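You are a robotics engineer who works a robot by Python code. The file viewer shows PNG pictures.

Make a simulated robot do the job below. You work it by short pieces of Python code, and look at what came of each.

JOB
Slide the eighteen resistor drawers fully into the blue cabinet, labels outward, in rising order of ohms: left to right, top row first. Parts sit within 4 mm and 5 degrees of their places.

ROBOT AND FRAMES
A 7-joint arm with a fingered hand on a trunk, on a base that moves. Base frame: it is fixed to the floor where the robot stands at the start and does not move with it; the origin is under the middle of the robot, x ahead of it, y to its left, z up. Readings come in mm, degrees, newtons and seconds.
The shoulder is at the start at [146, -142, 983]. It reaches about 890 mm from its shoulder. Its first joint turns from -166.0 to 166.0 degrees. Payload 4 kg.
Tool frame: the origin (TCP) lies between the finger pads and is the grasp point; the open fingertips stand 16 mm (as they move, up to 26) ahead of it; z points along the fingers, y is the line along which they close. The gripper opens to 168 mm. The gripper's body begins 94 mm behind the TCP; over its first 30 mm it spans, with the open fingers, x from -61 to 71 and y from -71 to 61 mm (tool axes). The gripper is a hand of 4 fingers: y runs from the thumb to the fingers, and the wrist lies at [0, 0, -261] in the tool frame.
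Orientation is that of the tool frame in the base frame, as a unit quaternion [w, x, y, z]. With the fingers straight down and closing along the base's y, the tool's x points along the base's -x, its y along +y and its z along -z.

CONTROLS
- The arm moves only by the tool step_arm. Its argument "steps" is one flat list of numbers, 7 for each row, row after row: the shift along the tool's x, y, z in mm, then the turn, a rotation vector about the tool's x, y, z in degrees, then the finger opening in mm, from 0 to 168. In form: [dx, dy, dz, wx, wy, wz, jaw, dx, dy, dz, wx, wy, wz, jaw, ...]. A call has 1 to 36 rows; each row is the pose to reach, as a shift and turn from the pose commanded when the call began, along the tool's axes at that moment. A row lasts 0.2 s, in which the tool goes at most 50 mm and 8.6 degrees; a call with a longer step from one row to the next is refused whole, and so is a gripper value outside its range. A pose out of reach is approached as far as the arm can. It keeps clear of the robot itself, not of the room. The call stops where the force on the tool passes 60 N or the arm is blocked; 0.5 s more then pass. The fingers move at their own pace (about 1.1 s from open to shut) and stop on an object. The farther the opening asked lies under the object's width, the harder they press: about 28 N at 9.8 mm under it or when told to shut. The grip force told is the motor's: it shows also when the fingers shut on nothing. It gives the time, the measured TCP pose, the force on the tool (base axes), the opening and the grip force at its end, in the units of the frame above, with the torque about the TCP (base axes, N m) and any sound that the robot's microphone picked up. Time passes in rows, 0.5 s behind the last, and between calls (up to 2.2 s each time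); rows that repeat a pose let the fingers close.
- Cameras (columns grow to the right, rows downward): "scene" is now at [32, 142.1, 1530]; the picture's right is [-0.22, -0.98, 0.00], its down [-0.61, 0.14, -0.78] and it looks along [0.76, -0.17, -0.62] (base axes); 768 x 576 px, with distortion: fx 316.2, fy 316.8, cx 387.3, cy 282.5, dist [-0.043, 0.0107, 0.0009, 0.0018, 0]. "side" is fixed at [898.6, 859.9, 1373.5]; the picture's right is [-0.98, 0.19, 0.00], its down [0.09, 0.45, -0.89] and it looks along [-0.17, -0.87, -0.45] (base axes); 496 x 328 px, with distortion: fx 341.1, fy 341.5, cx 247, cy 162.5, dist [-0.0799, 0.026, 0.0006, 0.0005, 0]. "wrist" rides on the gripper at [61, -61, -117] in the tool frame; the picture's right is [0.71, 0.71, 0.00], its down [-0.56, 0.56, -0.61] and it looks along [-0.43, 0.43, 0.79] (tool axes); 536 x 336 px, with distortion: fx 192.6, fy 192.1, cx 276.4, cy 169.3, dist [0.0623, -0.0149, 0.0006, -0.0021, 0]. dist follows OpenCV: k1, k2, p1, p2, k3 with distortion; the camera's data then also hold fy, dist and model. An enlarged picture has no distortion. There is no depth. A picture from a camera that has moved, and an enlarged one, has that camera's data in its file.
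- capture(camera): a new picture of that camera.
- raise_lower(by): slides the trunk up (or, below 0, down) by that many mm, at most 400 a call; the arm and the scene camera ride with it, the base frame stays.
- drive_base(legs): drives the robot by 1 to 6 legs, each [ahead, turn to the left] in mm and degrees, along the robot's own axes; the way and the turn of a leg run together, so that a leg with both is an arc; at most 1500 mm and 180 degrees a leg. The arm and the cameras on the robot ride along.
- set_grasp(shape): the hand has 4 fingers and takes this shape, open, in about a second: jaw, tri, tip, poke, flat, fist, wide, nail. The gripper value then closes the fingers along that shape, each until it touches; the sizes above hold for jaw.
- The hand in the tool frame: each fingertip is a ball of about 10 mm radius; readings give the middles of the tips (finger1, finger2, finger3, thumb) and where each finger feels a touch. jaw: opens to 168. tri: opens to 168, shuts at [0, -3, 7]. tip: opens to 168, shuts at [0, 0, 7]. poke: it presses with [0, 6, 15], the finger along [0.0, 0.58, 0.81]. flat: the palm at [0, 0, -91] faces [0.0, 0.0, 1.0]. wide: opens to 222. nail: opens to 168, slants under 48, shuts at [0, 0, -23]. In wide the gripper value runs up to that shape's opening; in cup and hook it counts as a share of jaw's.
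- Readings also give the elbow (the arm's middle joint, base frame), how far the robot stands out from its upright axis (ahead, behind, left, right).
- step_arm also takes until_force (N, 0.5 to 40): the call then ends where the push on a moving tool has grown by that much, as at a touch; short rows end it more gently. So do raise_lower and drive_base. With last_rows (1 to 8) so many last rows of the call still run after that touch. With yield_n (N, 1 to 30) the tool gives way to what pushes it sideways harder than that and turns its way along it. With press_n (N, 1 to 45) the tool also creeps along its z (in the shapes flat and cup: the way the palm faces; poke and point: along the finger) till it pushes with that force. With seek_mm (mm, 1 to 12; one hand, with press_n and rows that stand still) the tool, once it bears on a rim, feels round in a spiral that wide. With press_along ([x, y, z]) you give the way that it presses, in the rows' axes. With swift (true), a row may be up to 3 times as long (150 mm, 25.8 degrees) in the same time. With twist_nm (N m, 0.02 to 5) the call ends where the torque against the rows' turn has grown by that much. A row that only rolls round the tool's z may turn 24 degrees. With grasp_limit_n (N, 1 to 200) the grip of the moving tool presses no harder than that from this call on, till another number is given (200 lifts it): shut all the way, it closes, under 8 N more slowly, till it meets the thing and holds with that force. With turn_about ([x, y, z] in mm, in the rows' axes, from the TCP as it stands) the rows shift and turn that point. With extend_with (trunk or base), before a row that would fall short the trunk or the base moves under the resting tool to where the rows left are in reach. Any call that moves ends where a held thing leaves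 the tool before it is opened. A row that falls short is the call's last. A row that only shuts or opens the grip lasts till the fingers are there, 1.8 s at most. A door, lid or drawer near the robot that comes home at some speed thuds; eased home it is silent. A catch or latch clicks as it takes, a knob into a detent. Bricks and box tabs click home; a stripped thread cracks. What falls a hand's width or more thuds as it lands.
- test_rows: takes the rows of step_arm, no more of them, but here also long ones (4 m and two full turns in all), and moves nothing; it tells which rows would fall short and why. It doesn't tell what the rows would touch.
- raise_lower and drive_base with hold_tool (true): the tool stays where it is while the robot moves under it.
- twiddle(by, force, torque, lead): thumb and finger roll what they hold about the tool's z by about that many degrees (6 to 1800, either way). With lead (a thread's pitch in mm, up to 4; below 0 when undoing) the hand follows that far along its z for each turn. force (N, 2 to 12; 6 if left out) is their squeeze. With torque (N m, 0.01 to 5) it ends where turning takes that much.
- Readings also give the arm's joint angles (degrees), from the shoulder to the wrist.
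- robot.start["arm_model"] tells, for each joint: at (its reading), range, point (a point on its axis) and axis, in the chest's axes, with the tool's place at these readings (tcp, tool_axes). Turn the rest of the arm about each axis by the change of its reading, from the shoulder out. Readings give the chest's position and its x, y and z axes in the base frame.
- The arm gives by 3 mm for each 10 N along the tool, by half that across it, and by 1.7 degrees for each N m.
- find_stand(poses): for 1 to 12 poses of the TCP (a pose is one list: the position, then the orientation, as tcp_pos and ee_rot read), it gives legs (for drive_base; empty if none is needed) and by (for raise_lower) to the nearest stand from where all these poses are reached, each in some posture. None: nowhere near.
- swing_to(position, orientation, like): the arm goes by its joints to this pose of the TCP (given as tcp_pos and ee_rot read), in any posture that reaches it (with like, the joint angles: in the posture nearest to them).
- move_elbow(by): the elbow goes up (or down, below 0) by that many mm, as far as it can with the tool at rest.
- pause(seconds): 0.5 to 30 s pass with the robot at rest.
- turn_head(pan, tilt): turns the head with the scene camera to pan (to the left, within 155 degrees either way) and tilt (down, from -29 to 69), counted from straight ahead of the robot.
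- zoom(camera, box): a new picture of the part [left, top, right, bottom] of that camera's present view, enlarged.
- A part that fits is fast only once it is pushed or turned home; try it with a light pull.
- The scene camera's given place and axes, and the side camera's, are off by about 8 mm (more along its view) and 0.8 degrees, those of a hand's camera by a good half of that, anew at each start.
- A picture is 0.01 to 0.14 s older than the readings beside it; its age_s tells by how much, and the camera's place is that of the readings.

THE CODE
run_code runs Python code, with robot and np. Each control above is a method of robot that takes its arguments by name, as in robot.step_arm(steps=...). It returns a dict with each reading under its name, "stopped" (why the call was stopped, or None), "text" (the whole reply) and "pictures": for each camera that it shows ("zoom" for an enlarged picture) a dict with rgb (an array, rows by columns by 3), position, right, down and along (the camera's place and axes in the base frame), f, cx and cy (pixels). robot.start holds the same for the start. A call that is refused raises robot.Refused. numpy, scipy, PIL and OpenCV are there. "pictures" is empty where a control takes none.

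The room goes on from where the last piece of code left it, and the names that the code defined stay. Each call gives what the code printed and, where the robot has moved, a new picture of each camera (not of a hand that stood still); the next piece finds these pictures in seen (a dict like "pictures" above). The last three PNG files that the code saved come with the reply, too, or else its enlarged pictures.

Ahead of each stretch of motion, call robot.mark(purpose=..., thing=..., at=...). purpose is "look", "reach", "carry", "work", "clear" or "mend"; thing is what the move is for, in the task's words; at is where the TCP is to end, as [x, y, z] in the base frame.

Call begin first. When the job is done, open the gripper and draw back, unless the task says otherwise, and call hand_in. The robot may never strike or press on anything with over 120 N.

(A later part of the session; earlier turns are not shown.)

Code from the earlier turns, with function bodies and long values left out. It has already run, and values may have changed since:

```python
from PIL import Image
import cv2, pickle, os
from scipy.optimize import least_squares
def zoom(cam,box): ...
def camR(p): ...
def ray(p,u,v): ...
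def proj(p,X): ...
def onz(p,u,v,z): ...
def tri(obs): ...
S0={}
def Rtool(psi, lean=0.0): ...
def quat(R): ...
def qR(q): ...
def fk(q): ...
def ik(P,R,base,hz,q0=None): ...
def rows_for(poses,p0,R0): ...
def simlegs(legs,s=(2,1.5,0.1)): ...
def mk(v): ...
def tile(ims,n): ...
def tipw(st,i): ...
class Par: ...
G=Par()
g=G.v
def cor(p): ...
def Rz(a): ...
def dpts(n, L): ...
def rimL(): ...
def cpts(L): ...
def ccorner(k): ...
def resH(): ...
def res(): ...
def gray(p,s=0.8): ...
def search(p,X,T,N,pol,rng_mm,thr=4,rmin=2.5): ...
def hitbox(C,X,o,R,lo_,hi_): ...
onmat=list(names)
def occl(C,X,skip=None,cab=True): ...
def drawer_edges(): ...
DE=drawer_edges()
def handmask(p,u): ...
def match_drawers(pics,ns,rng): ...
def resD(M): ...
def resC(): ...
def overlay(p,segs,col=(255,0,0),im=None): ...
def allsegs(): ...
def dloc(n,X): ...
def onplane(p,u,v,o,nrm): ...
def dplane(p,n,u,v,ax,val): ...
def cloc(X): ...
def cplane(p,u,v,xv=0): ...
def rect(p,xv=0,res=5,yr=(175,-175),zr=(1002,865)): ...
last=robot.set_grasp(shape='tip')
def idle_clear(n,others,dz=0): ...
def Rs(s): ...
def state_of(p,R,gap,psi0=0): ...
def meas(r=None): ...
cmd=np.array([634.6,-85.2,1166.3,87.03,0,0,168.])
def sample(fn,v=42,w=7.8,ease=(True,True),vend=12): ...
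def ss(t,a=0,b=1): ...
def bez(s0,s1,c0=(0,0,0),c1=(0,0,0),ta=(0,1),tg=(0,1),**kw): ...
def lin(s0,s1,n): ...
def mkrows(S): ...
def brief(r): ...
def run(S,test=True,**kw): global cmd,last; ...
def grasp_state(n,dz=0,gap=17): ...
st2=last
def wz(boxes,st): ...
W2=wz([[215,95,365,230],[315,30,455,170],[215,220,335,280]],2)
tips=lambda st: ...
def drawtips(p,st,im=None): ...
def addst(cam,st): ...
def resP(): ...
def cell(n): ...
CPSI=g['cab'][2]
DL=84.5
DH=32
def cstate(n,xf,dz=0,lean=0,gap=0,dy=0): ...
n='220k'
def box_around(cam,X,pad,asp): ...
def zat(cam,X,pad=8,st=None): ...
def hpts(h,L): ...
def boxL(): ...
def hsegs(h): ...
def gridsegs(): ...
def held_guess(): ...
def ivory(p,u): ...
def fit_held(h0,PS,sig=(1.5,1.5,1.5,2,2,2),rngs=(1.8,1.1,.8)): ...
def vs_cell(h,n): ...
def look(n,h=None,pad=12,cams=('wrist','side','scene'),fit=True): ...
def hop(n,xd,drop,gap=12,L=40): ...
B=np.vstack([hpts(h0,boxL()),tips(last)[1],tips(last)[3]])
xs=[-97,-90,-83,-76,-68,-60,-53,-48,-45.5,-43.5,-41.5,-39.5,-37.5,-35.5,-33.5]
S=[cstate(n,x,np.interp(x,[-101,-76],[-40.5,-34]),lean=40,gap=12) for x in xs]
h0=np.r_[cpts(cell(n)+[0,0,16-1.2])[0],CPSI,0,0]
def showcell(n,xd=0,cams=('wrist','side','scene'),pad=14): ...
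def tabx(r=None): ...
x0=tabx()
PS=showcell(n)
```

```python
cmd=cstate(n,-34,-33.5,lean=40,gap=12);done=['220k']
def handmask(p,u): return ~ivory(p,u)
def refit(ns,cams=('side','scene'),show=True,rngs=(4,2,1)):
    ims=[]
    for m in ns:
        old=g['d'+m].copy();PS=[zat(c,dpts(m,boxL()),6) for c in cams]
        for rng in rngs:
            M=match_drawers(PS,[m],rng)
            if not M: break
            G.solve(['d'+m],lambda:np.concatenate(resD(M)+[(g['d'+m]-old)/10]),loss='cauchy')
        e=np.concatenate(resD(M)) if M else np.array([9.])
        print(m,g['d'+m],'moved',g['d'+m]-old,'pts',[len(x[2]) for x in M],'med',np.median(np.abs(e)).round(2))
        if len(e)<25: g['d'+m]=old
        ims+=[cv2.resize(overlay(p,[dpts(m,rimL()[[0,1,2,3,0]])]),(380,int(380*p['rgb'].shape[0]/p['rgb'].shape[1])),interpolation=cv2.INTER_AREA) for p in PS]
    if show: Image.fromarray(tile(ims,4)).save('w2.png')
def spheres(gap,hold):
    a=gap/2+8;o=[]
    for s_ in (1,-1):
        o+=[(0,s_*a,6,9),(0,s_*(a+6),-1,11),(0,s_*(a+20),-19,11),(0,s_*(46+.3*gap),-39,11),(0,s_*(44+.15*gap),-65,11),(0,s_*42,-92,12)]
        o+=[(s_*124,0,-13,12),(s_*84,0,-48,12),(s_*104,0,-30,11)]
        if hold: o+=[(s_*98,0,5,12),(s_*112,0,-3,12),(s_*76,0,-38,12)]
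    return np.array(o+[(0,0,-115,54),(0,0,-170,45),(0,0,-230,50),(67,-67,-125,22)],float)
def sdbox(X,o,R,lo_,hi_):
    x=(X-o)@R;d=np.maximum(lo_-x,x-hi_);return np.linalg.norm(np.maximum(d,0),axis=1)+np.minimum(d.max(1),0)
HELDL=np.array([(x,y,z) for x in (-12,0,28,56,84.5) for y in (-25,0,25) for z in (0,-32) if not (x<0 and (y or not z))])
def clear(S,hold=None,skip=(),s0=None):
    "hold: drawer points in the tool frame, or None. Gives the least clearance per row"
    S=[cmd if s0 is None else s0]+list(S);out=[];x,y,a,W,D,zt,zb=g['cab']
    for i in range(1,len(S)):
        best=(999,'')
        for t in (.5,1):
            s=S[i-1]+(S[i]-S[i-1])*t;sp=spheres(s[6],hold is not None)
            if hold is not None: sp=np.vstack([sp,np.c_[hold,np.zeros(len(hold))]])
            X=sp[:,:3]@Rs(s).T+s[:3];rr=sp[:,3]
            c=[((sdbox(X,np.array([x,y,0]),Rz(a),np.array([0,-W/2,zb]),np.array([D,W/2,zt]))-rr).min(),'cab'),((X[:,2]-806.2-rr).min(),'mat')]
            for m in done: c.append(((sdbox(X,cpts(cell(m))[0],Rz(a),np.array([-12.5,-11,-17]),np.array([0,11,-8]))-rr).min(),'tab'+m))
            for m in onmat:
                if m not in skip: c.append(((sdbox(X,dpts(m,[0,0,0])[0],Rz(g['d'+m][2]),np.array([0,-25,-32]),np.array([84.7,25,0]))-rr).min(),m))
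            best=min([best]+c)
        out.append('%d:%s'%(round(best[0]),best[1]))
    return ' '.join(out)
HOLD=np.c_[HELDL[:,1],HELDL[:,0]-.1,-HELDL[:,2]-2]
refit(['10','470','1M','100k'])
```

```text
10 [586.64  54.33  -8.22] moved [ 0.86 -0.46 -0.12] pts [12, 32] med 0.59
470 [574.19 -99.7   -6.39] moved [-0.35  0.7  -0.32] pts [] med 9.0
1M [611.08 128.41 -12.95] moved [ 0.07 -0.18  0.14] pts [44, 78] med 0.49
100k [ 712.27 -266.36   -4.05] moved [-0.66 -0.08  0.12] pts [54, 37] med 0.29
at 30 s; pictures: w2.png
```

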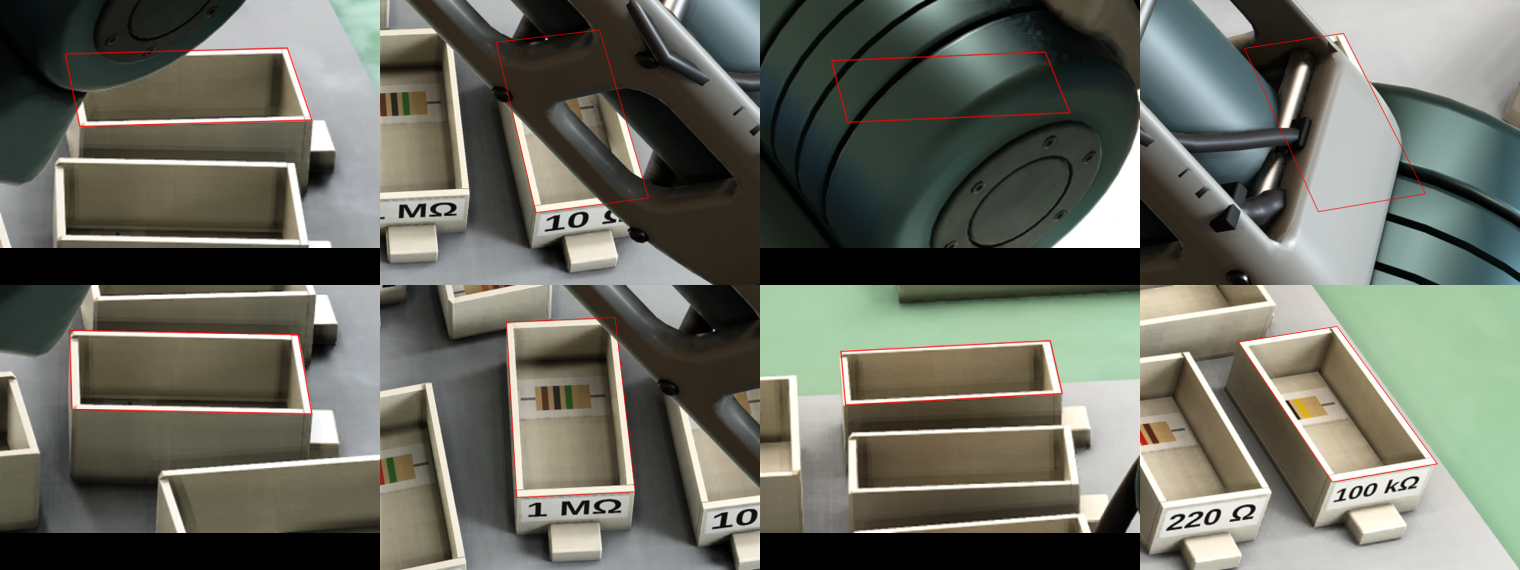

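```python
def idle_gap(s,skip):
    best=[]
    for s_ in (1,-1):
        b=(99,'')
        for pt in ((124,0,-13),(118,0,-7)):
            c=s[:3]+Rs(s)@(np.array(pt)*[s_,1,1])
            for m in onmat:
                if m==skip: continue
                l=dloc(m,c);ox=max(-l[0],l[0]-84.7,0);oy=max(abs(l[1])-25,0)
                h_=np.hypot(ox,oy) if (ox>0 or oy>0) else max(0,min(l[0],84.7-l[0],25-abs(l[1]))-3)
                b=min(b,(round(float(np.hypot(h_,max(l[2],0))),1),m))
        best.append(b)
    return best
def plan_reach(n,roll=0,dz=-2,c0=(-90,0,35),ta=(.08,.88),psi=None,tg=None,c1z=60):
    t=grasp_state(n,dz) if tg is None else tg.copy();t[5]=roll
    if psi is not None: t[3]=psi
    hv=t.copy();hv[2]+=30
    S=bez(cmd,hv,c0=Rz(CPSI)@np.array(c0,float),c1=(0,0,c1z),ta=ta,vend=22)
    for d in (17,7,0): x=t.copy();x[2]+=d;S.append(x)
    print('idle',idle_gap(t,n));print(len(S),clear(S,skip=[n]));return S
def reach(n,S,label):
    global cur;cur=n
    robot.mark(purpose='reach',thing=label+' drawer',at=[float(x) for x in S[-1][:3]]);run(S)
    B=dpts(n,boxL());p=zat('wrist',B,12)
    Image.fromarray(drawtips(p,last,overlay(p,[B[[0,1,2,3,0]]]))).save('w1.png')
    m=meas();print('tcp in drawer frame',dloc(n,m[:3]),'yaw',m[3]-g['d'+n][2])
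S=plan_reach('1M',roll=2.5)
```

```text
idle [(15.6, '100'), (16.1, '10')]
14 10:tab220k 38:47 45:22 47:22 50:22 53:22 51:2.2M 47:2.2M 46:2.2M 41:10 30:10 20:10 12:100 5:100
at 30 s; pictures: none, as the robot has not moved
```

```python
n='1M';reach(n,S,'1 MΩ')
```

```text
14 rows stop=None meas=[615.4  129.   833.4  -12.76   0.25   2.88  18.9 ] cmd=[612.54 128.07 836.19 -12.95   0.     2.5   17.  ] F=[-0.1, 0.0, 3.2] T=[0.01, 0.05, -0.01] grip=0.1 J=[55.3, -87.2, 11.6, 134.6, -2.3, 31.8, 42.8]
    fingertips: [[123.5, -0.2, -12.2], [0.1, 18.0, 6.2], [-124.3, 0.0, -13.3], [0.2, -17.9, 6.1]] | touch: [-, -, -, [-0.8, -18.5, 16.2]]
tcp in drawer frame [ 4.08  1.55 -4.79] yaw 0.19625032998751557
at 34 s; pictures: scene, wrist, side, w1.png
```

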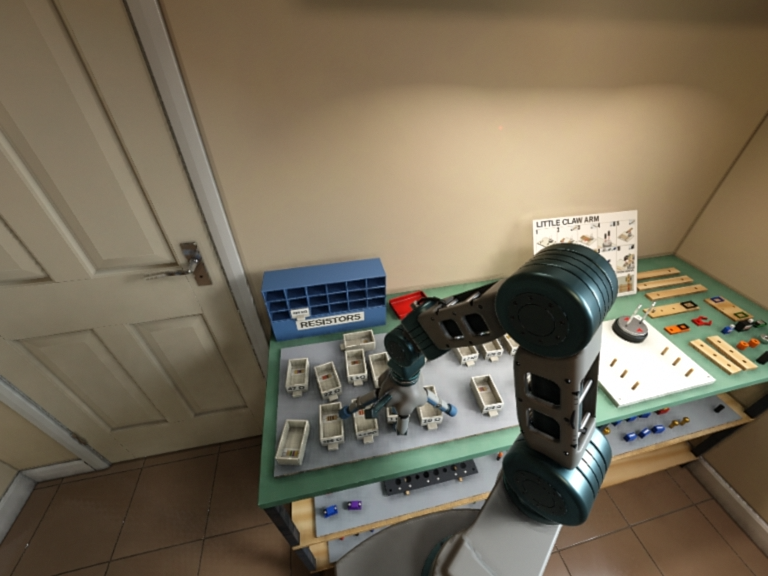

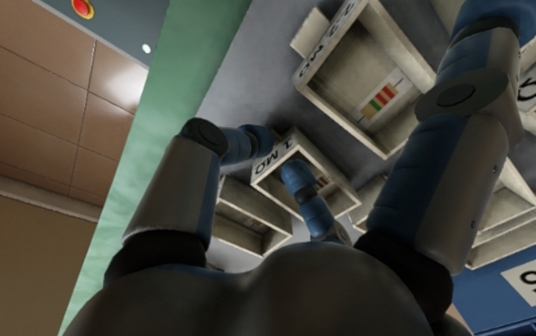

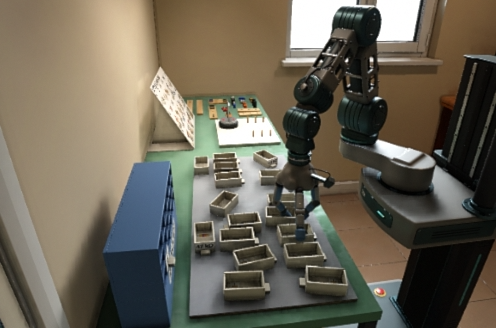

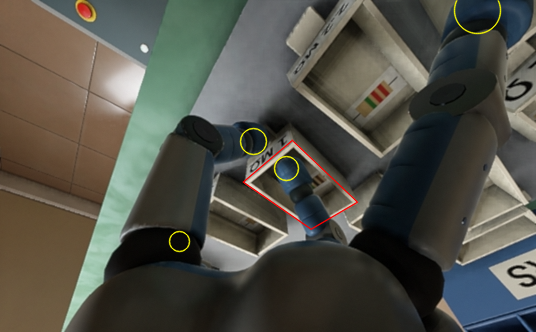

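```python
bias_g=np.array([2.5,.8,-3.]);bias_c=np.array([-1.5,.3,.5])
def plan_carry(n,start,pre=(),lean=1.5,zc=120,c1=(-60,0,0),ta=(.15,.9),c0xy=(0,0),xpre=8):
    c=start.copy();c[6]=0;u1=c.copy();u1[2]+=12
    t=cstate(n,-DL-xpre,gz,lean=lean);t[5]=c[5];t[:3]-=bias_c
    a=t.copy();a[:3]-=Rz(CPSI)@[24,0,0]
    S=list(pre)+[c,u1]+bez(u1,a,c0=(*c0xy,zc),c1=Rz(CPSI)@np.array(c1,float),ta=ta,vend=20)
    for d in (13,5,0): x=t.copy();x[:3]-=Rz(CPSI)@[d,0,0];S.append(x)
    print(len(S),clear(S,hold=HOLD,skip=[n]));return S
def inhand(n,h0=None):
    m=meas();R=Rs(m)
    if h0 is None: h0=np.r_[m[:3]+Rz(m[3])@[gx,gy,-gz],m[3],2-m[4],0]
    B=hpts(h0,boxL());PS=[zat(c,B,12) for c in ('wrist','side','scene')]
    h,k,e=fit_held(h0,PS[:2],rngs=(3,1.8,1.1,.8))
    print('fit',k,round(e,2),vs_cell(h,n),'| wrist',vs_cell(fit_held(h,PS[:1])[0],n)[0],'side',vs_cell(fit_held(h,PS[1:2])[0],n)[0])
    Image.fromarray(tile([cv2.resize(overlay(p,hsegs(h)),(600,int(600*p['rgb'].shape[0]/p['rgb'].shape[1])),interpolation=cv2.INTER_CUBIC) for p in PS],3)).save('w1.png');return h
def carry(n,S,label):
    robot.mark(purpose='carry',thing=label+' drawer',at=[float(x) for x in cstate(n,-60,-3)[:3]])
    if n in onmat: onmat.remove(n)
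    run(S);print('err',Rz(CPSI).T@(meas()[:3]-cmd[:3]));return inhand(n)
st=cmd.copy();st[:3]+=Rz(st[3])@[-2,0,4.5];st[6]=13
gx,gy,gz=0,-1.5,-1
S=plan_carry(n,st,pre=[st]);h=carry(n,S,'1 MΩ')
```

```text
15 -16:10 -16:10 -13:10 5:10 26:22k 46:22k 57:22k 58:22k 53:1k 49:1k 44:cab 30:cab 19:cab 11:cab 6:cab
15 rows stop=None meas=[854.8  210.7  912.9   -3.36   1.54   2.8   14.9 ] cmd=[852.65 210.91 914.5   -3.47   1.5    2.5    0.  ] F=[-0.4, -0.6, -0.1] T=[0.01, 0.01, -0.05] grip=28.1 J=[31.0, -55.0, 35.6, 77.6, -4.4, 64.2, 28.3]
    fingertips: [[97.2, 0.3, 5.3], [-0.4, 5.6, 0.3], [-97.9, -0.6, 4.7], [0.3, -8.9, 2.1]] | touch: [-, [-0.3, -0.1, 1.7], -, [-0.1, -3.5, 2.7]]
err [ 2.16 -0.08 -1.6 ]
numpy/_core/fromnumeric.py:3860: RuntimeWarning: Mean of empty slice.
  return _methods._mean(a, axis=axis, dtype=dtype,
numpy/_core/_methods.py:144: RuntimeWarning: invalid value encountered in scalar divide
  ret = ret.dtype.type(ret / rcount)
fit 8 0.18 (array([-4.57, -1.58, -1.97]), array([-89.06,  -2.22,  -0.58]), array([0.42, 0.94, 0.76])) | wrist [-4.57 -1.58 -1.97] side [-4.65 -1.31 -2.3 ]
at 37 s; pictures: scene, wrist, side, w1.png
```

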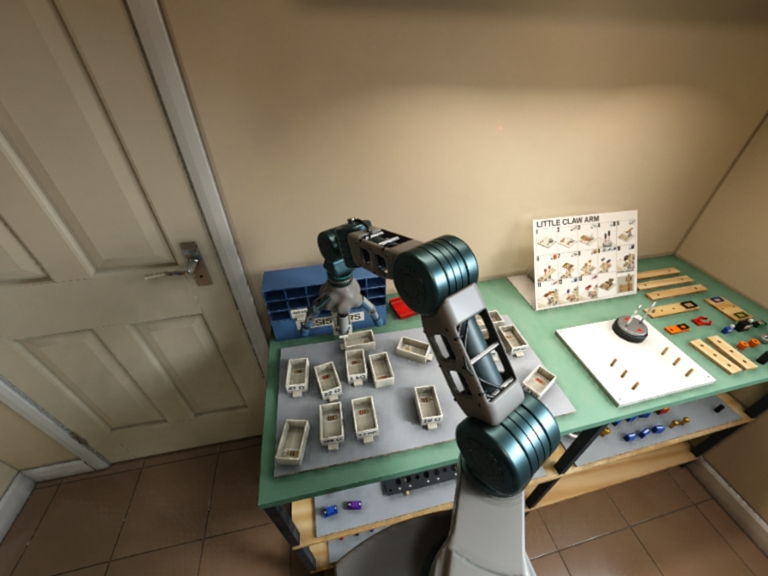

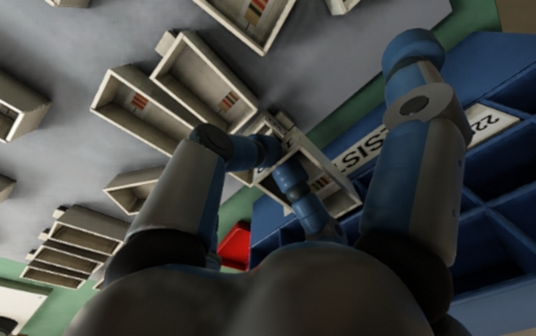

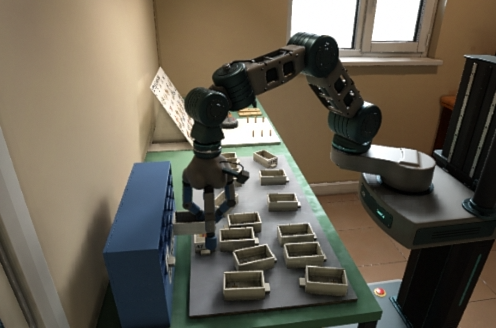

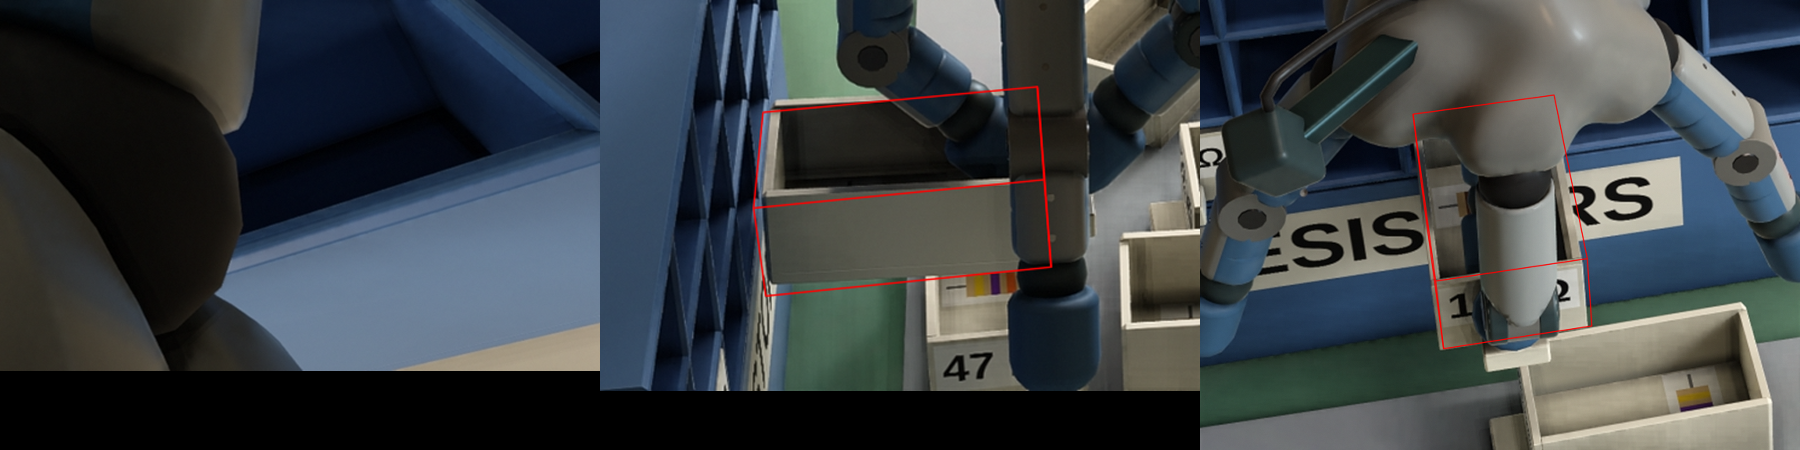

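```python
def curpic(cam): return last['pictures'][cam] if cam in last.get('pictures',{}) else robot.capture(camera=cam)['pictures'][cam]
print(last['pictures'].keys())
def zat(cam,X,pad=8,st=None):
    p=dict(curpic(cam));p.update(cam=cam,st=None);H_,W_=p['rgb'].shape[:2];asp=W_/H_
    u=proj(cor(p),X);c=(u.max(0)+u.min(0))/2;h=(u.max(0)-u.min(0))/2+pad;h[0]=max(h[0],h[1]*asp);h[1]=h[0]/asp
    b=np.clip([c[0]-h[0],c[1]-h[1],c[0]+h[0],c[1]+h[1]],0,[W_,H_,W_,H_]);p=zoom(cam,b);p.update(cam=cam,st=st);return p
m=meas();h=inhand(n,np.r_[m[:3]+Rz(m[3])@[-3,-1.5,1],m[3],-1.5,0])
print(Rs(m).T@(h[:3]-m[:3]))
```

```text
dict_keys([])
fit 71 0.1 (array([-6.49, -0.6 ,  0.34]), array([-90.96,  -0.46,  -1.79]), array([-0.1 , -1.44, -0.11])) | wrist [-6.62 -0.59  0.38] side [-6.89 -1.   -1.26]
[-0.07 -2.51 -1.38]
at 37 s; pictures: w1.png
```

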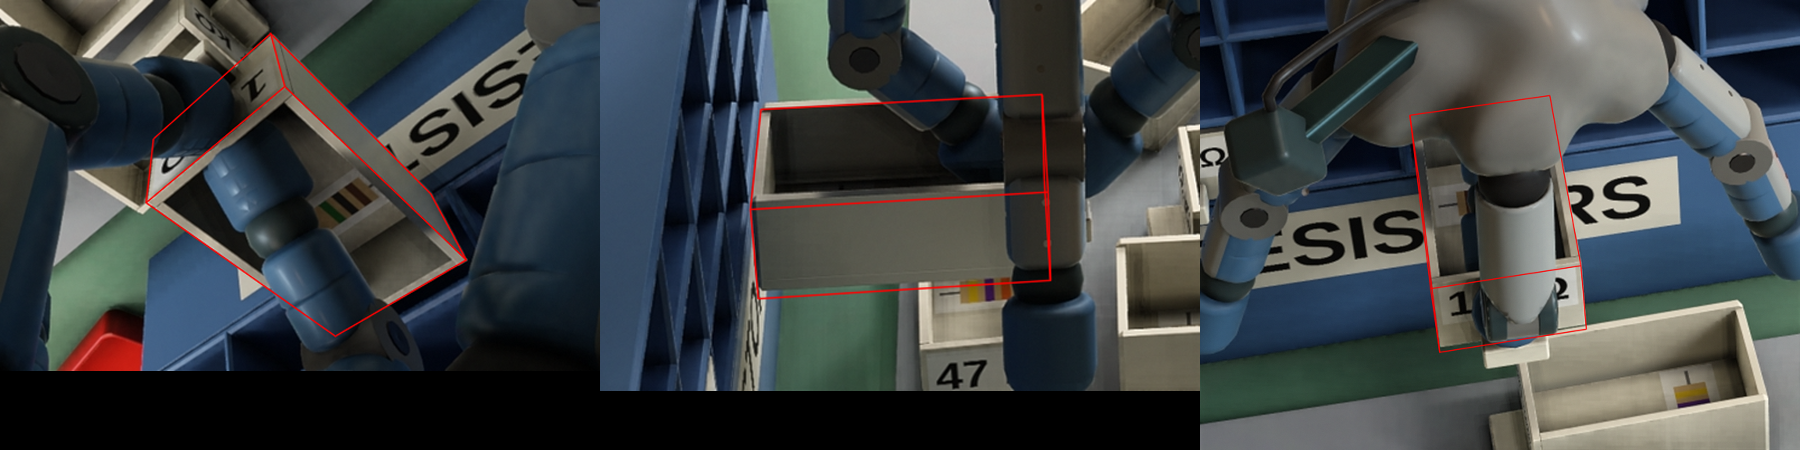

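```python
def ivory(p,u):
    im=p['rgb'];h_,w=im.shape[:2];c=im[np.clip(np.round(u[:,1]).astype(int),0,h_-1),np.clip(np.round(u[:,0]).astype(int),0,w-1)].astype(float)
    return (c[:,0]>c[:,2]*.88)&(c.mean(1)>62)
def fit_held(h0,PS,sig=(3,3,3,3,3,2),rngs=(1.8,1.1,.8),hp=None):
    h=np.array(h0,float);hp=h.copy() if hp is None else hp;Lp=np.vstack([e[0](g['dim']) for e in DE]);Q=[cor(p) for p in PS]
    for rng in rngs:
        R=hpts(h,np.eye(3)).T-h[:3,None];M=[]
        for ci,(p,q) in enumerate(zip(PS,Q)):
            i0=0;I=[];U=[];NN=[];SC=[]
            for fn,T,N,pol in DE:
                X=hpts(h,fn(g['dim']));ok,uu,nn,sc=search(p,X,R@T,R@N,pol,rng,thr=3)
                ok&=ivory(p,uu+nn*pol*2)&ivory(p,uu+nn*pol*3.5)
                if ok.sum()>1: I+=list(i0+np.where(ok)[0]);U+=list(uu[ok]);NN+=list(nn[ok]);SC+=list(sc[ok])
                i0+=len(X)
            if I: M.append((q,np.array(I),np.array(U),np.array(NN),np.array(SC),ci))
        def parts(h): return [((proj(q,hpts(h,Lp[i]))-U)*NN).sum(1)*SC for q,i,U,NN,SC,ci in M]
        h=least_squares(lambda h:np.concatenate([x/.3 for x in parts(h)]+[(h-hp)/np.array(sig)]),h,loss='cauchy',max_nfev=15).x
    cnt=[0]*len(PS)
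    for x,m_ in zip(parts(h),M): cnt[m_[5]]=int((np.abs(x)<.45).sum())
    return h,cnt
def inhand(n,h0=None):
    m=meas();R=Rs(m)
    if h0 is None:
        t=last.get('touch') or [None]*4
        c=np.mean([t[1],t[3]],0) if t[1] and t[3] else np.array([0,0,5.])
        h0=np.r_[m[:3]+R@[0,c[1]-1.5,c[2]-6.5],m[3],1-m[4],0]
    B=hpts(h0,boxL());PS=[zat(c,B,12) for c in ('wrist','side','scene')];C=[]
    for dy,dz,dp in [(0,0,0),(0,2.5,0),(0,-2.5,0),(2.5,0,0),(-2.5,0,0),(0,0,2),(0,0,-2),(0,2.5,2),(0,-2.5,-2),(2,2,0),(-2,-2,0)]:
        C.append(fit_held(h0+[0,dy,dz,0,dp,0],PS,rngs=(2,1.2,.8),hp=h0))
    C.sort(key=lambda c:-sum(c[1]));h,cnt=C[0]
    print('fit',cnt,[sum(c[1]) for c in C],vs_cell(h,n),'in tool',R.T@(h[:3]-m[:3]))
    Image.fromarray(tile([cv2.resize(overlay(p,hsegs(h)),(600,int(600*p['rgb'].shape[0]/p['rgb'].shape[1])),interpolation=cv2.INTER_CUBIC) for p in PS],3)).save('w1.png');return h
import time;t0=time.time();h=inhand(n);print(time.time()-t0)
```

```text
fit [43, 21, 22] [86, 85, 83, 82, 74, 73, 72, 72, 72, 71, 70] (array([-6.22, -0.91,  0.12]), array([-90.69,  -0.85,  -2.32]), array([-0.04, -1.65, -0.02])) in tool [-0.52 -2.31 -0.86]
9.14426326751709
at 37 s; pictures: w1.png
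```

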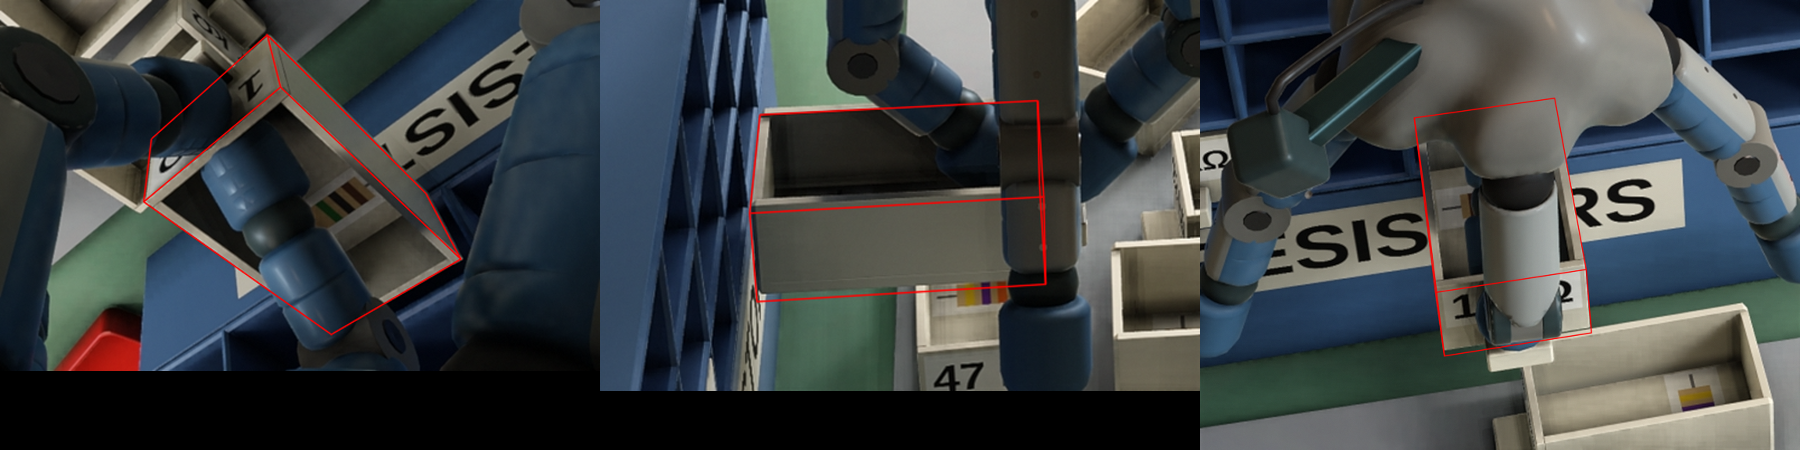

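```python
def tcp_from_cam(p):
    w0=robot.start['pictures']['wrist'];Rt0=qR(robot.start['ee_rot'])
    Rc=np.array([[1,1,0]/np.sqrt(2),[-.5576,.5576,-.6149],[-.4348,.4348,.7886]]);R=camR(p).T@Rc
    u,_,vt=np.linalg.svd(R);R=u@vt;return state_of(p['position']-R@[61,-61,-117],R,0,cmd[3])
B=hpts(h,boxL());PS=[zat(c,B,12) for c in ('wrist','side','scene')]
print(tcp_from_cam(PS[0]),meas(),tcp_from_cam(W2[0]),st2['tcp_pos'])
h2,c=fit_held(h+[0,0,2.7,0,0,0],PS[1:]);print(c,vs_cell(h2,n))
pw_=zoom('wrist',[230,100,536,300]);pw_.update(cam='wrist',st=None)
def big(p,segs,W=900,gain=1.5):
    f=W/p['rgb'].shape[1];q=dict(p);q['rgb']=np.clip(cv2.resize(p['rgb'],None,fx=f,fy=f,interpolation=cv2.INTER_CUBIC)*gain,0,255).astype(np.uint8)
    q.update(f=p['f']*f,cx=(p['cx']+.5)*f-.5,cy=(p['cy']+.5)*f-.5);return overlay(q,segs)
Image.fromarray(tile([big(PS[0],hsegs(h2)),big(PS[1],hsegs(h2)+gridsegs()),big(pw_,gridsegs(),gain=2),big(PS[2],hsegs(h2)+gridsegs(),gain=1)],2)).save('w1.png')
```

```text
[855.53 211.88 912.35  -3.26   1.48   2.82   0.  ] [854.8  210.7  912.9   -3.36   1.54   2.8   14.9 ] [583.18 -27.07 870.89  -0.82   0.08  -0.1    0.  ] [583.8, -27.3, 872.0]
[37, 26] (array([-6.76, -0.79,  2.7 ]), array([-91.21,  -0.66,  -0.13]), array([-0.08, -1.92,  0.15]))
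at 37 s; pictures: w1.png
```

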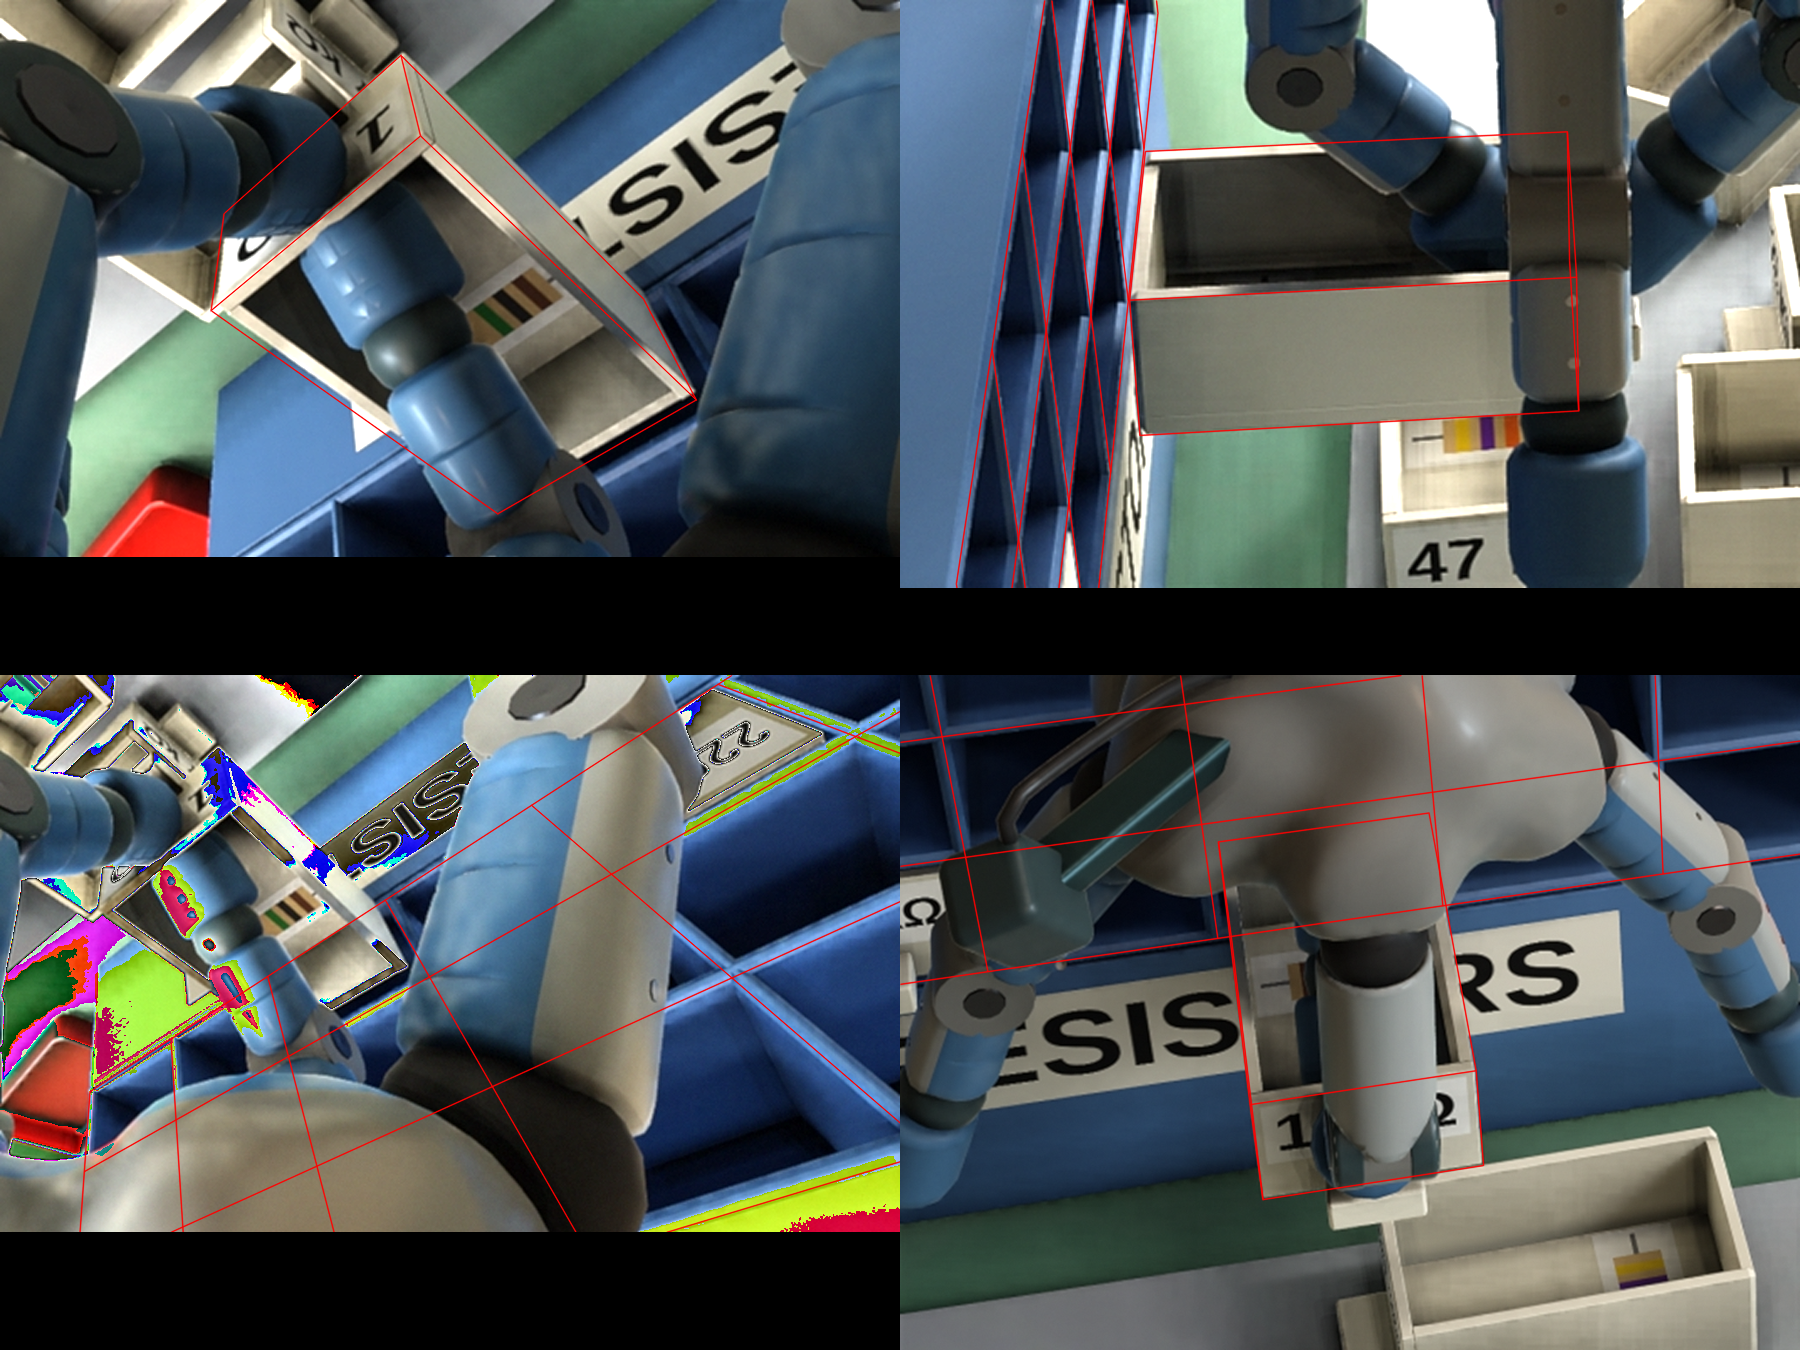

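```python
def fit_held(h0,PS,sig=(3,3,3,3,3,2),rngs=(1.8,1.1,.8),hp=None):
    h=np.r_[h0,0,0,0].astype(float);hp=np.array(h0 if hp is None else hp,float);Lp=np.vstack([e[0](g['dim']) for e in DE]);Q=[cor(p) for p in PS]
    hh=lambda h,p: h[:6]+(np.r_[h[6:],0,0,0] if p['cam']=='wrist' else 0)
    for rng in rngs:
        M=[]
        for ci,(p,q) in enumerate(zip(PS,Q)):
            hq=hh(h,p);R=hpts(hq,np.eye(3)).T-hq[:3,None];i0=0;I=[];U=[];NN=[];SC=[]
            for fn,T,N,pol in DE:
                X=hpts(hq,fn(g['dim']));ok,uu,nn,sc=search(p,X,R@T,R@N,pol,rng*(1.3 if p['cam']=='wrist' else 1),thr=3)
                ok&=ivory(p,uu+nn*pol*2)&ivory(p,uu+nn*pol*3.5)
                if ok.sum()>1: I+=list(i0+np.where(ok)[0]);U+=list(uu[ok]);NN+=list(nn[ok]);SC+=list(sc[ok])
                i0+=len(X)
            if I: M.append((q,np.array(I),np.array(U),np.array(NN),np.array(SC),ci))
        def parts(h): return [((proj(q,hpts(hh(h,PS[ci]),Lp[i]))-U)*NN).sum(1)*SC for q,i,U,NN,SC,ci in M]
        h=least_squares(lambda h:np.concatenate([x/.3 for x in parts(h)]+[(h[:6]-hp)/np.array(sig),h[6:]/1.5,h[6:]/1.5,h[6:]/1.5]),h,loss='cauchy',max_nfev=12).x
    cnt=[0]*len(PS)
    for x,m_ in zip(parts(h),M): cnt[m_[5]]=int((np.abs(x)<.45).sum())
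    return h,cnt
def inhand(n,h0=None):
    m=meas();R=Rs(m)
    if h0 is None:
        t=last.get('touch') or [None]*4
        c=np.mean([t[1],t[3]],0) if t[1] and t[3] else np.array([0,0,5.])
        h0=np.r_[m[:3]+R@[0,c[1]-1.5,c[2]-5.5],m[3],.5-m[4],0]
    B=hpts(h0,boxL());PS=[zat(c,B,12) for c in ('wrist','side','scene')];C=[]
    for dy,dz,dp in [(0,0,0),(0,2.5,0),(0,-2.5,0),(2.5,0,0),(-2.5,0,0),(0,0,2),(0,0,-2),(2,2,0),(-2,-2,0)]:
        C.append(fit_held(h0+[0,dy,dz,0,dp,0],PS,rngs=(2,1.2,.8),hp=h0))
    C.sort(key=lambda c:-sum(c[1]));h,cnt=C[0];w=h[6:];h=h[:6]
    print('fit',cnt,[sum(c[1]) for c in C],vs_cell(h,n),'in tool',R.T@(h[:3]-m[:3]),'wrist off',w)
    Image.fromarray(tile([big(p,hsegs(h+np.r_[w*(p['cam']=='wrist'),0,0,0]),600,1.2) for p in PS],3)).save('w1.png');return h
def hR(h): return hpts(h,np.eye(3)).T-h[:3,None]
def insert(n,h,D=24,uf=7):
    Rh=hR(h);Rrel=Rh.T@Rs(cmd);prel=Rh.T@(cmd[:3]-h[:3]);d0=vs_cell(h,n)[0][0];p0_=h[4];S=[]
    ds=[d for d in (-3,1,5) if d>d0+.5]+list(np.linspace(5,D,int(np.ceil((D-5)/6.5))+1)[1:])
    for d in ds:
        pe=float(np.clip(p0_,-2,.5));pf=-3.3*min(1,24/D);p=np.interp(d,[3,D],[pe,pf]);zl=np.interp(d,[3,D],[.1,-.6]);zr_=zl+max(d-1.5,0)*np.tan(np.radians(-p))
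        hd=np.r_[0,0,0,CPSI,p,0];Rd=hR(hd);o=cpts(cell(n)+[d,0,zr_])[0]-Rd@[DL,0,-DH/2]
        S.append(state_of(o+Rd@prel,Rd@Rrel,0,cmd[3]))
    r=run(S,until_force=uf);print('tcp cab',cloc(meas()[:3])-cell(n));return r
h=inhand(n);print(cmd)
assert abs(vs_cell(h,n)[0][2]-2.7)<.8
r=insert(n,h)
```

```text
fit [49, 37, 25] [111, 111, 111, 111, 111, 93, 91, 84, 72] (array([-6.73, -1.02,  2.32]), array([-91.2 ,  -0.79,   0.04]), array([-0.15, -1.55, -0.09])) in tool [-0.32 -2.73 -3.23] wrist off [ 0.25  0.34 -1.9 ]
[852.65 210.91 914.5   -3.47   1.5    2.5    0.  ]
6 rows stop=None meas=[886.4  210.4  907.4   -3.24   3.49   2.69  14.9 ] cmd=[883.03 209.84 910.29  -3.32   3.25   2.59   0.  ] F=[-0.3, -0.4, -0.7] T=[0.03, 0.01, 0.0] grip=27.6 J=[28.0, -51.0, 39.6, 72.1, -2.4, 64.1, 25.4]
    fingertips: [[97.2, 0.3, 5.3], [-0.4, 5.6, 0.3], [-97.9, -0.6, 4.7], [0.3, -8.9, 2.1]] | touch: [-, [0.3, -0.1, 1.0], -, [0.1, -3.0, 2.6]]
tcp cab [-57.26   1.33   7.4 ]
at 39 s; pictures: scene, wrist, side, w1.png
```

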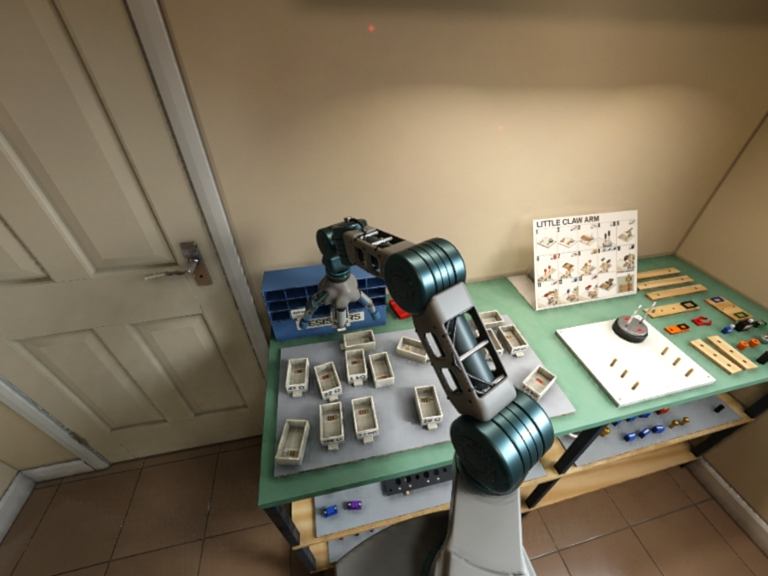

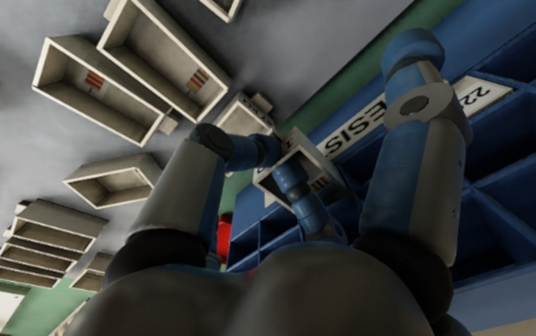

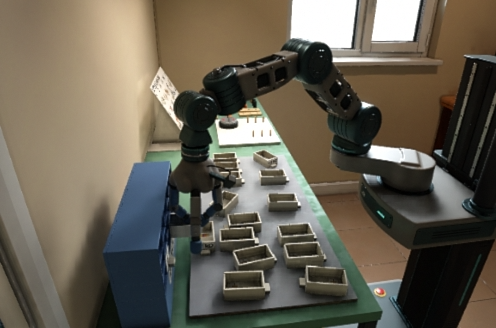

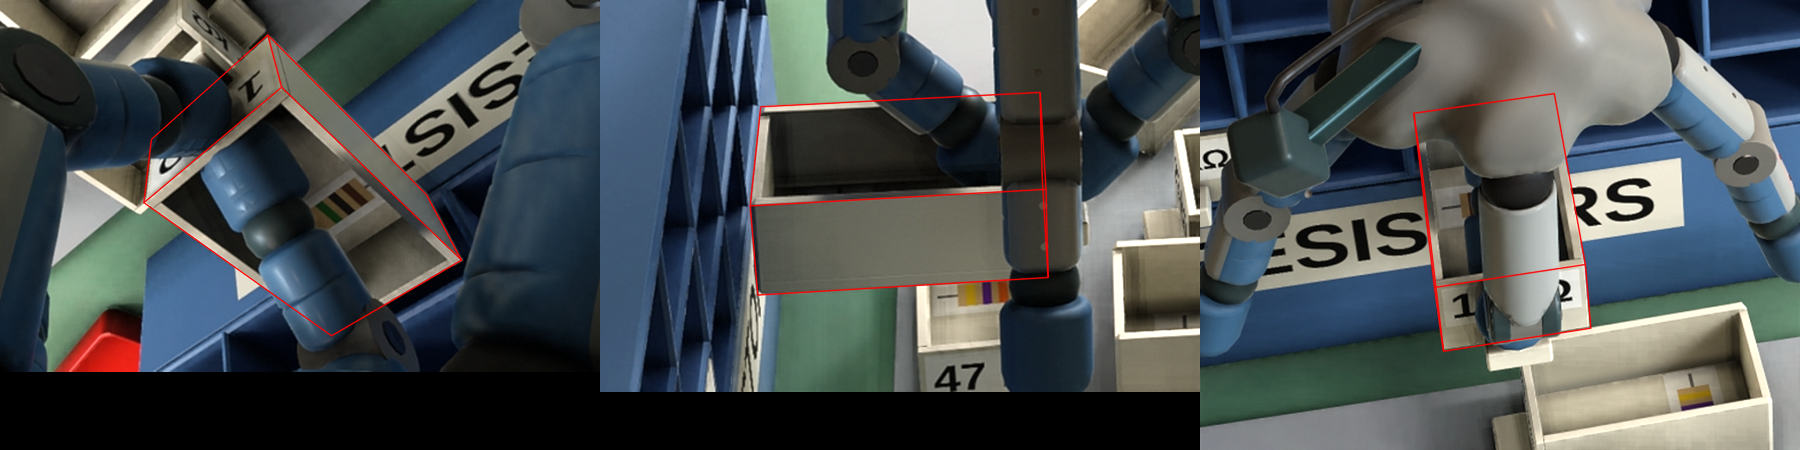

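```python
cmd[:3]+=[2.8,.5,-2.4];bias_g=np.zeros(3);bias_c=np.zeros(3)
def hop(n,xd,drop,gap=12,L=40,roll=0):
    W_=[(xd-1,drop+18,11),(xd-12,drop+24,18),(xd-30,drop+21,25),(xd-44,drop+6,32),(xd-47,drop-16,38),(xd-45,drop-34,L)]
    S=[cstate(n,x,z,lean=l,gap=gap) for x,z,l in W_]
    for i,s in enumerate(S): s[5]=roll*(5-i)/6
    return S
def release_push(n,label,D=24,xend=-32.5):
    xd=D-DL-1;drop=-1.2-(DL-D)*2.1/(D-1.5) if D<44 else -1.2
    o=cmd.copy();o[6]=12;o[:3]-=Rz(CPSI)@[1,0,0]
    H_=hop(n,xd,drop,roll=cmd[5]);S=[o]+H_
    print(clear(S))
    robot.mark(purpose='reach',thing='tab of the '+label+' drawer',at=[float(x) for x in S[-1][:3]])
    r=run(S)
    assert not r['stopped'] and np.abs(r['ft_force']).max()<2.5
    robot.mark(purpose='work',thing=label+' drawer',at=[float(x) for x in cstate(n,-36,-34)[:3]])
    x0=xd-45;xs=list(np.linspace(x0,-44,int(np.ceil((-44-x0)/9.9))+1)[1:])+[-40,-37,-34.5,xend]
    S=[cstate(n,x,np.interp(x,[xd-41,xd-16],[drop-34,-34]),lean=40,gap=12) for x in xs]
    r=run(S,until_force=9)
    print('tcp cab',cloc(meas()[:3])-cell(n),'touch',tabx())
    if n not in done: done.append(n)
    showcell(n,cams=('wrist','side'));return r
r=release_push(n,'1 MΩ')
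```

```text
1:cab 5:cab 19:cab 40:cab 55:1k 32:1k 14:1k
7 rows stop=stopped in row 6: the held thing left the tool; the commanded pose is now the measured one meas=[846.   211.2  922.7   -3.48  28.91   1.15  13.  ] cmd=[846.   211.2  922.7   -3.48  28.91   1.15  12.  ] F=[0.0, 0.2, 0.4] T=[-0.03, -0.03, 0.0] grip=0.0 J=[42.0, -82.2, 22.2, 104.1, 20.1, 28.8, 26.8]
    fingertips: [[122.6, 0.3, -12.2], [-0.1, 14.9, 4.8], [-123.6, -0.2, -11.7], [0.3, -14.3, 5.6]] | stopped in row 6: the held thing left the tool; the commanded pose is now the measured one
Traceback (most recent call last):
  File "code40", line 22, in <module>
    r=release_push(n,'1 MΩ')
      ~~~~~~~~~~~~^^^^^^^^^^
  File "code40", line 14, in release_push
    assert not r['stopped'] and np.abs(r['ft_force']).max()<2.5
           ^^^^^^^^^^^^^^^^^^^^^^^^^^^^^^^^^^^^^^^^^^^^^^^^^^^^
AssertionError
at 41 s; pictures: scene, wrist, side
```

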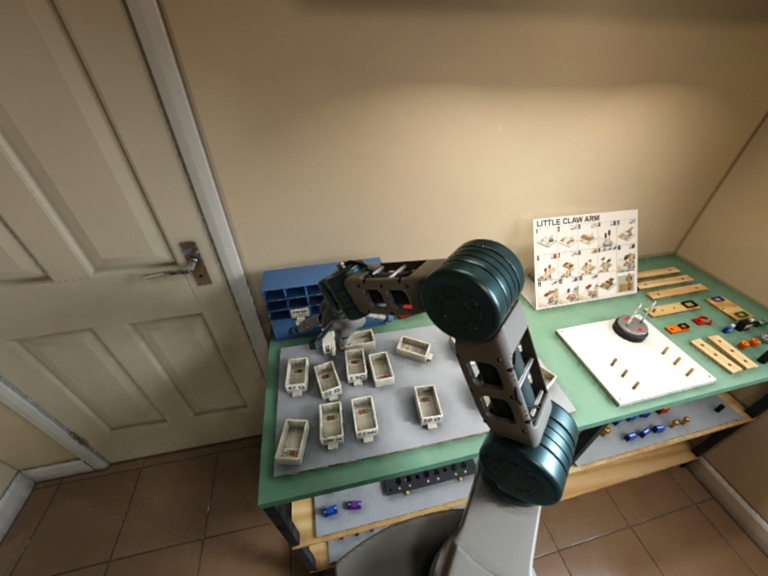

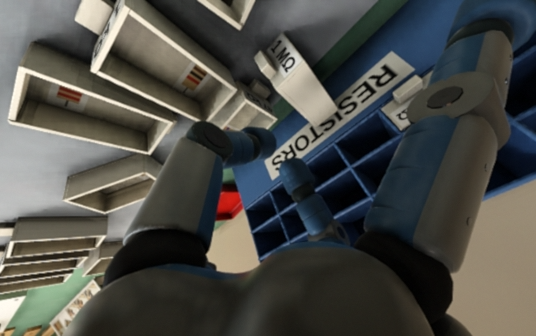

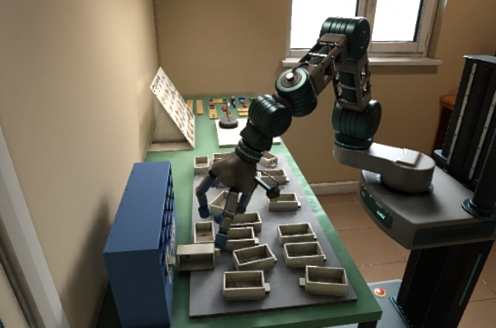

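```python
X=np.array([[830,230,800],[950,330,860],[830,330,800],[950,230,860.]])
PS=[zat('side',X,10),zat('scene',X,10)];p=zoom('wrist',[215,15,375,135]);p.update(cam='wrist',st=None);PS.append(p)
Image.fromarray(tile([big(p,[],900,1.1) for p in PS],2)).save('w1.png')
```

```text
at 41 s; pictures: w1.png
```

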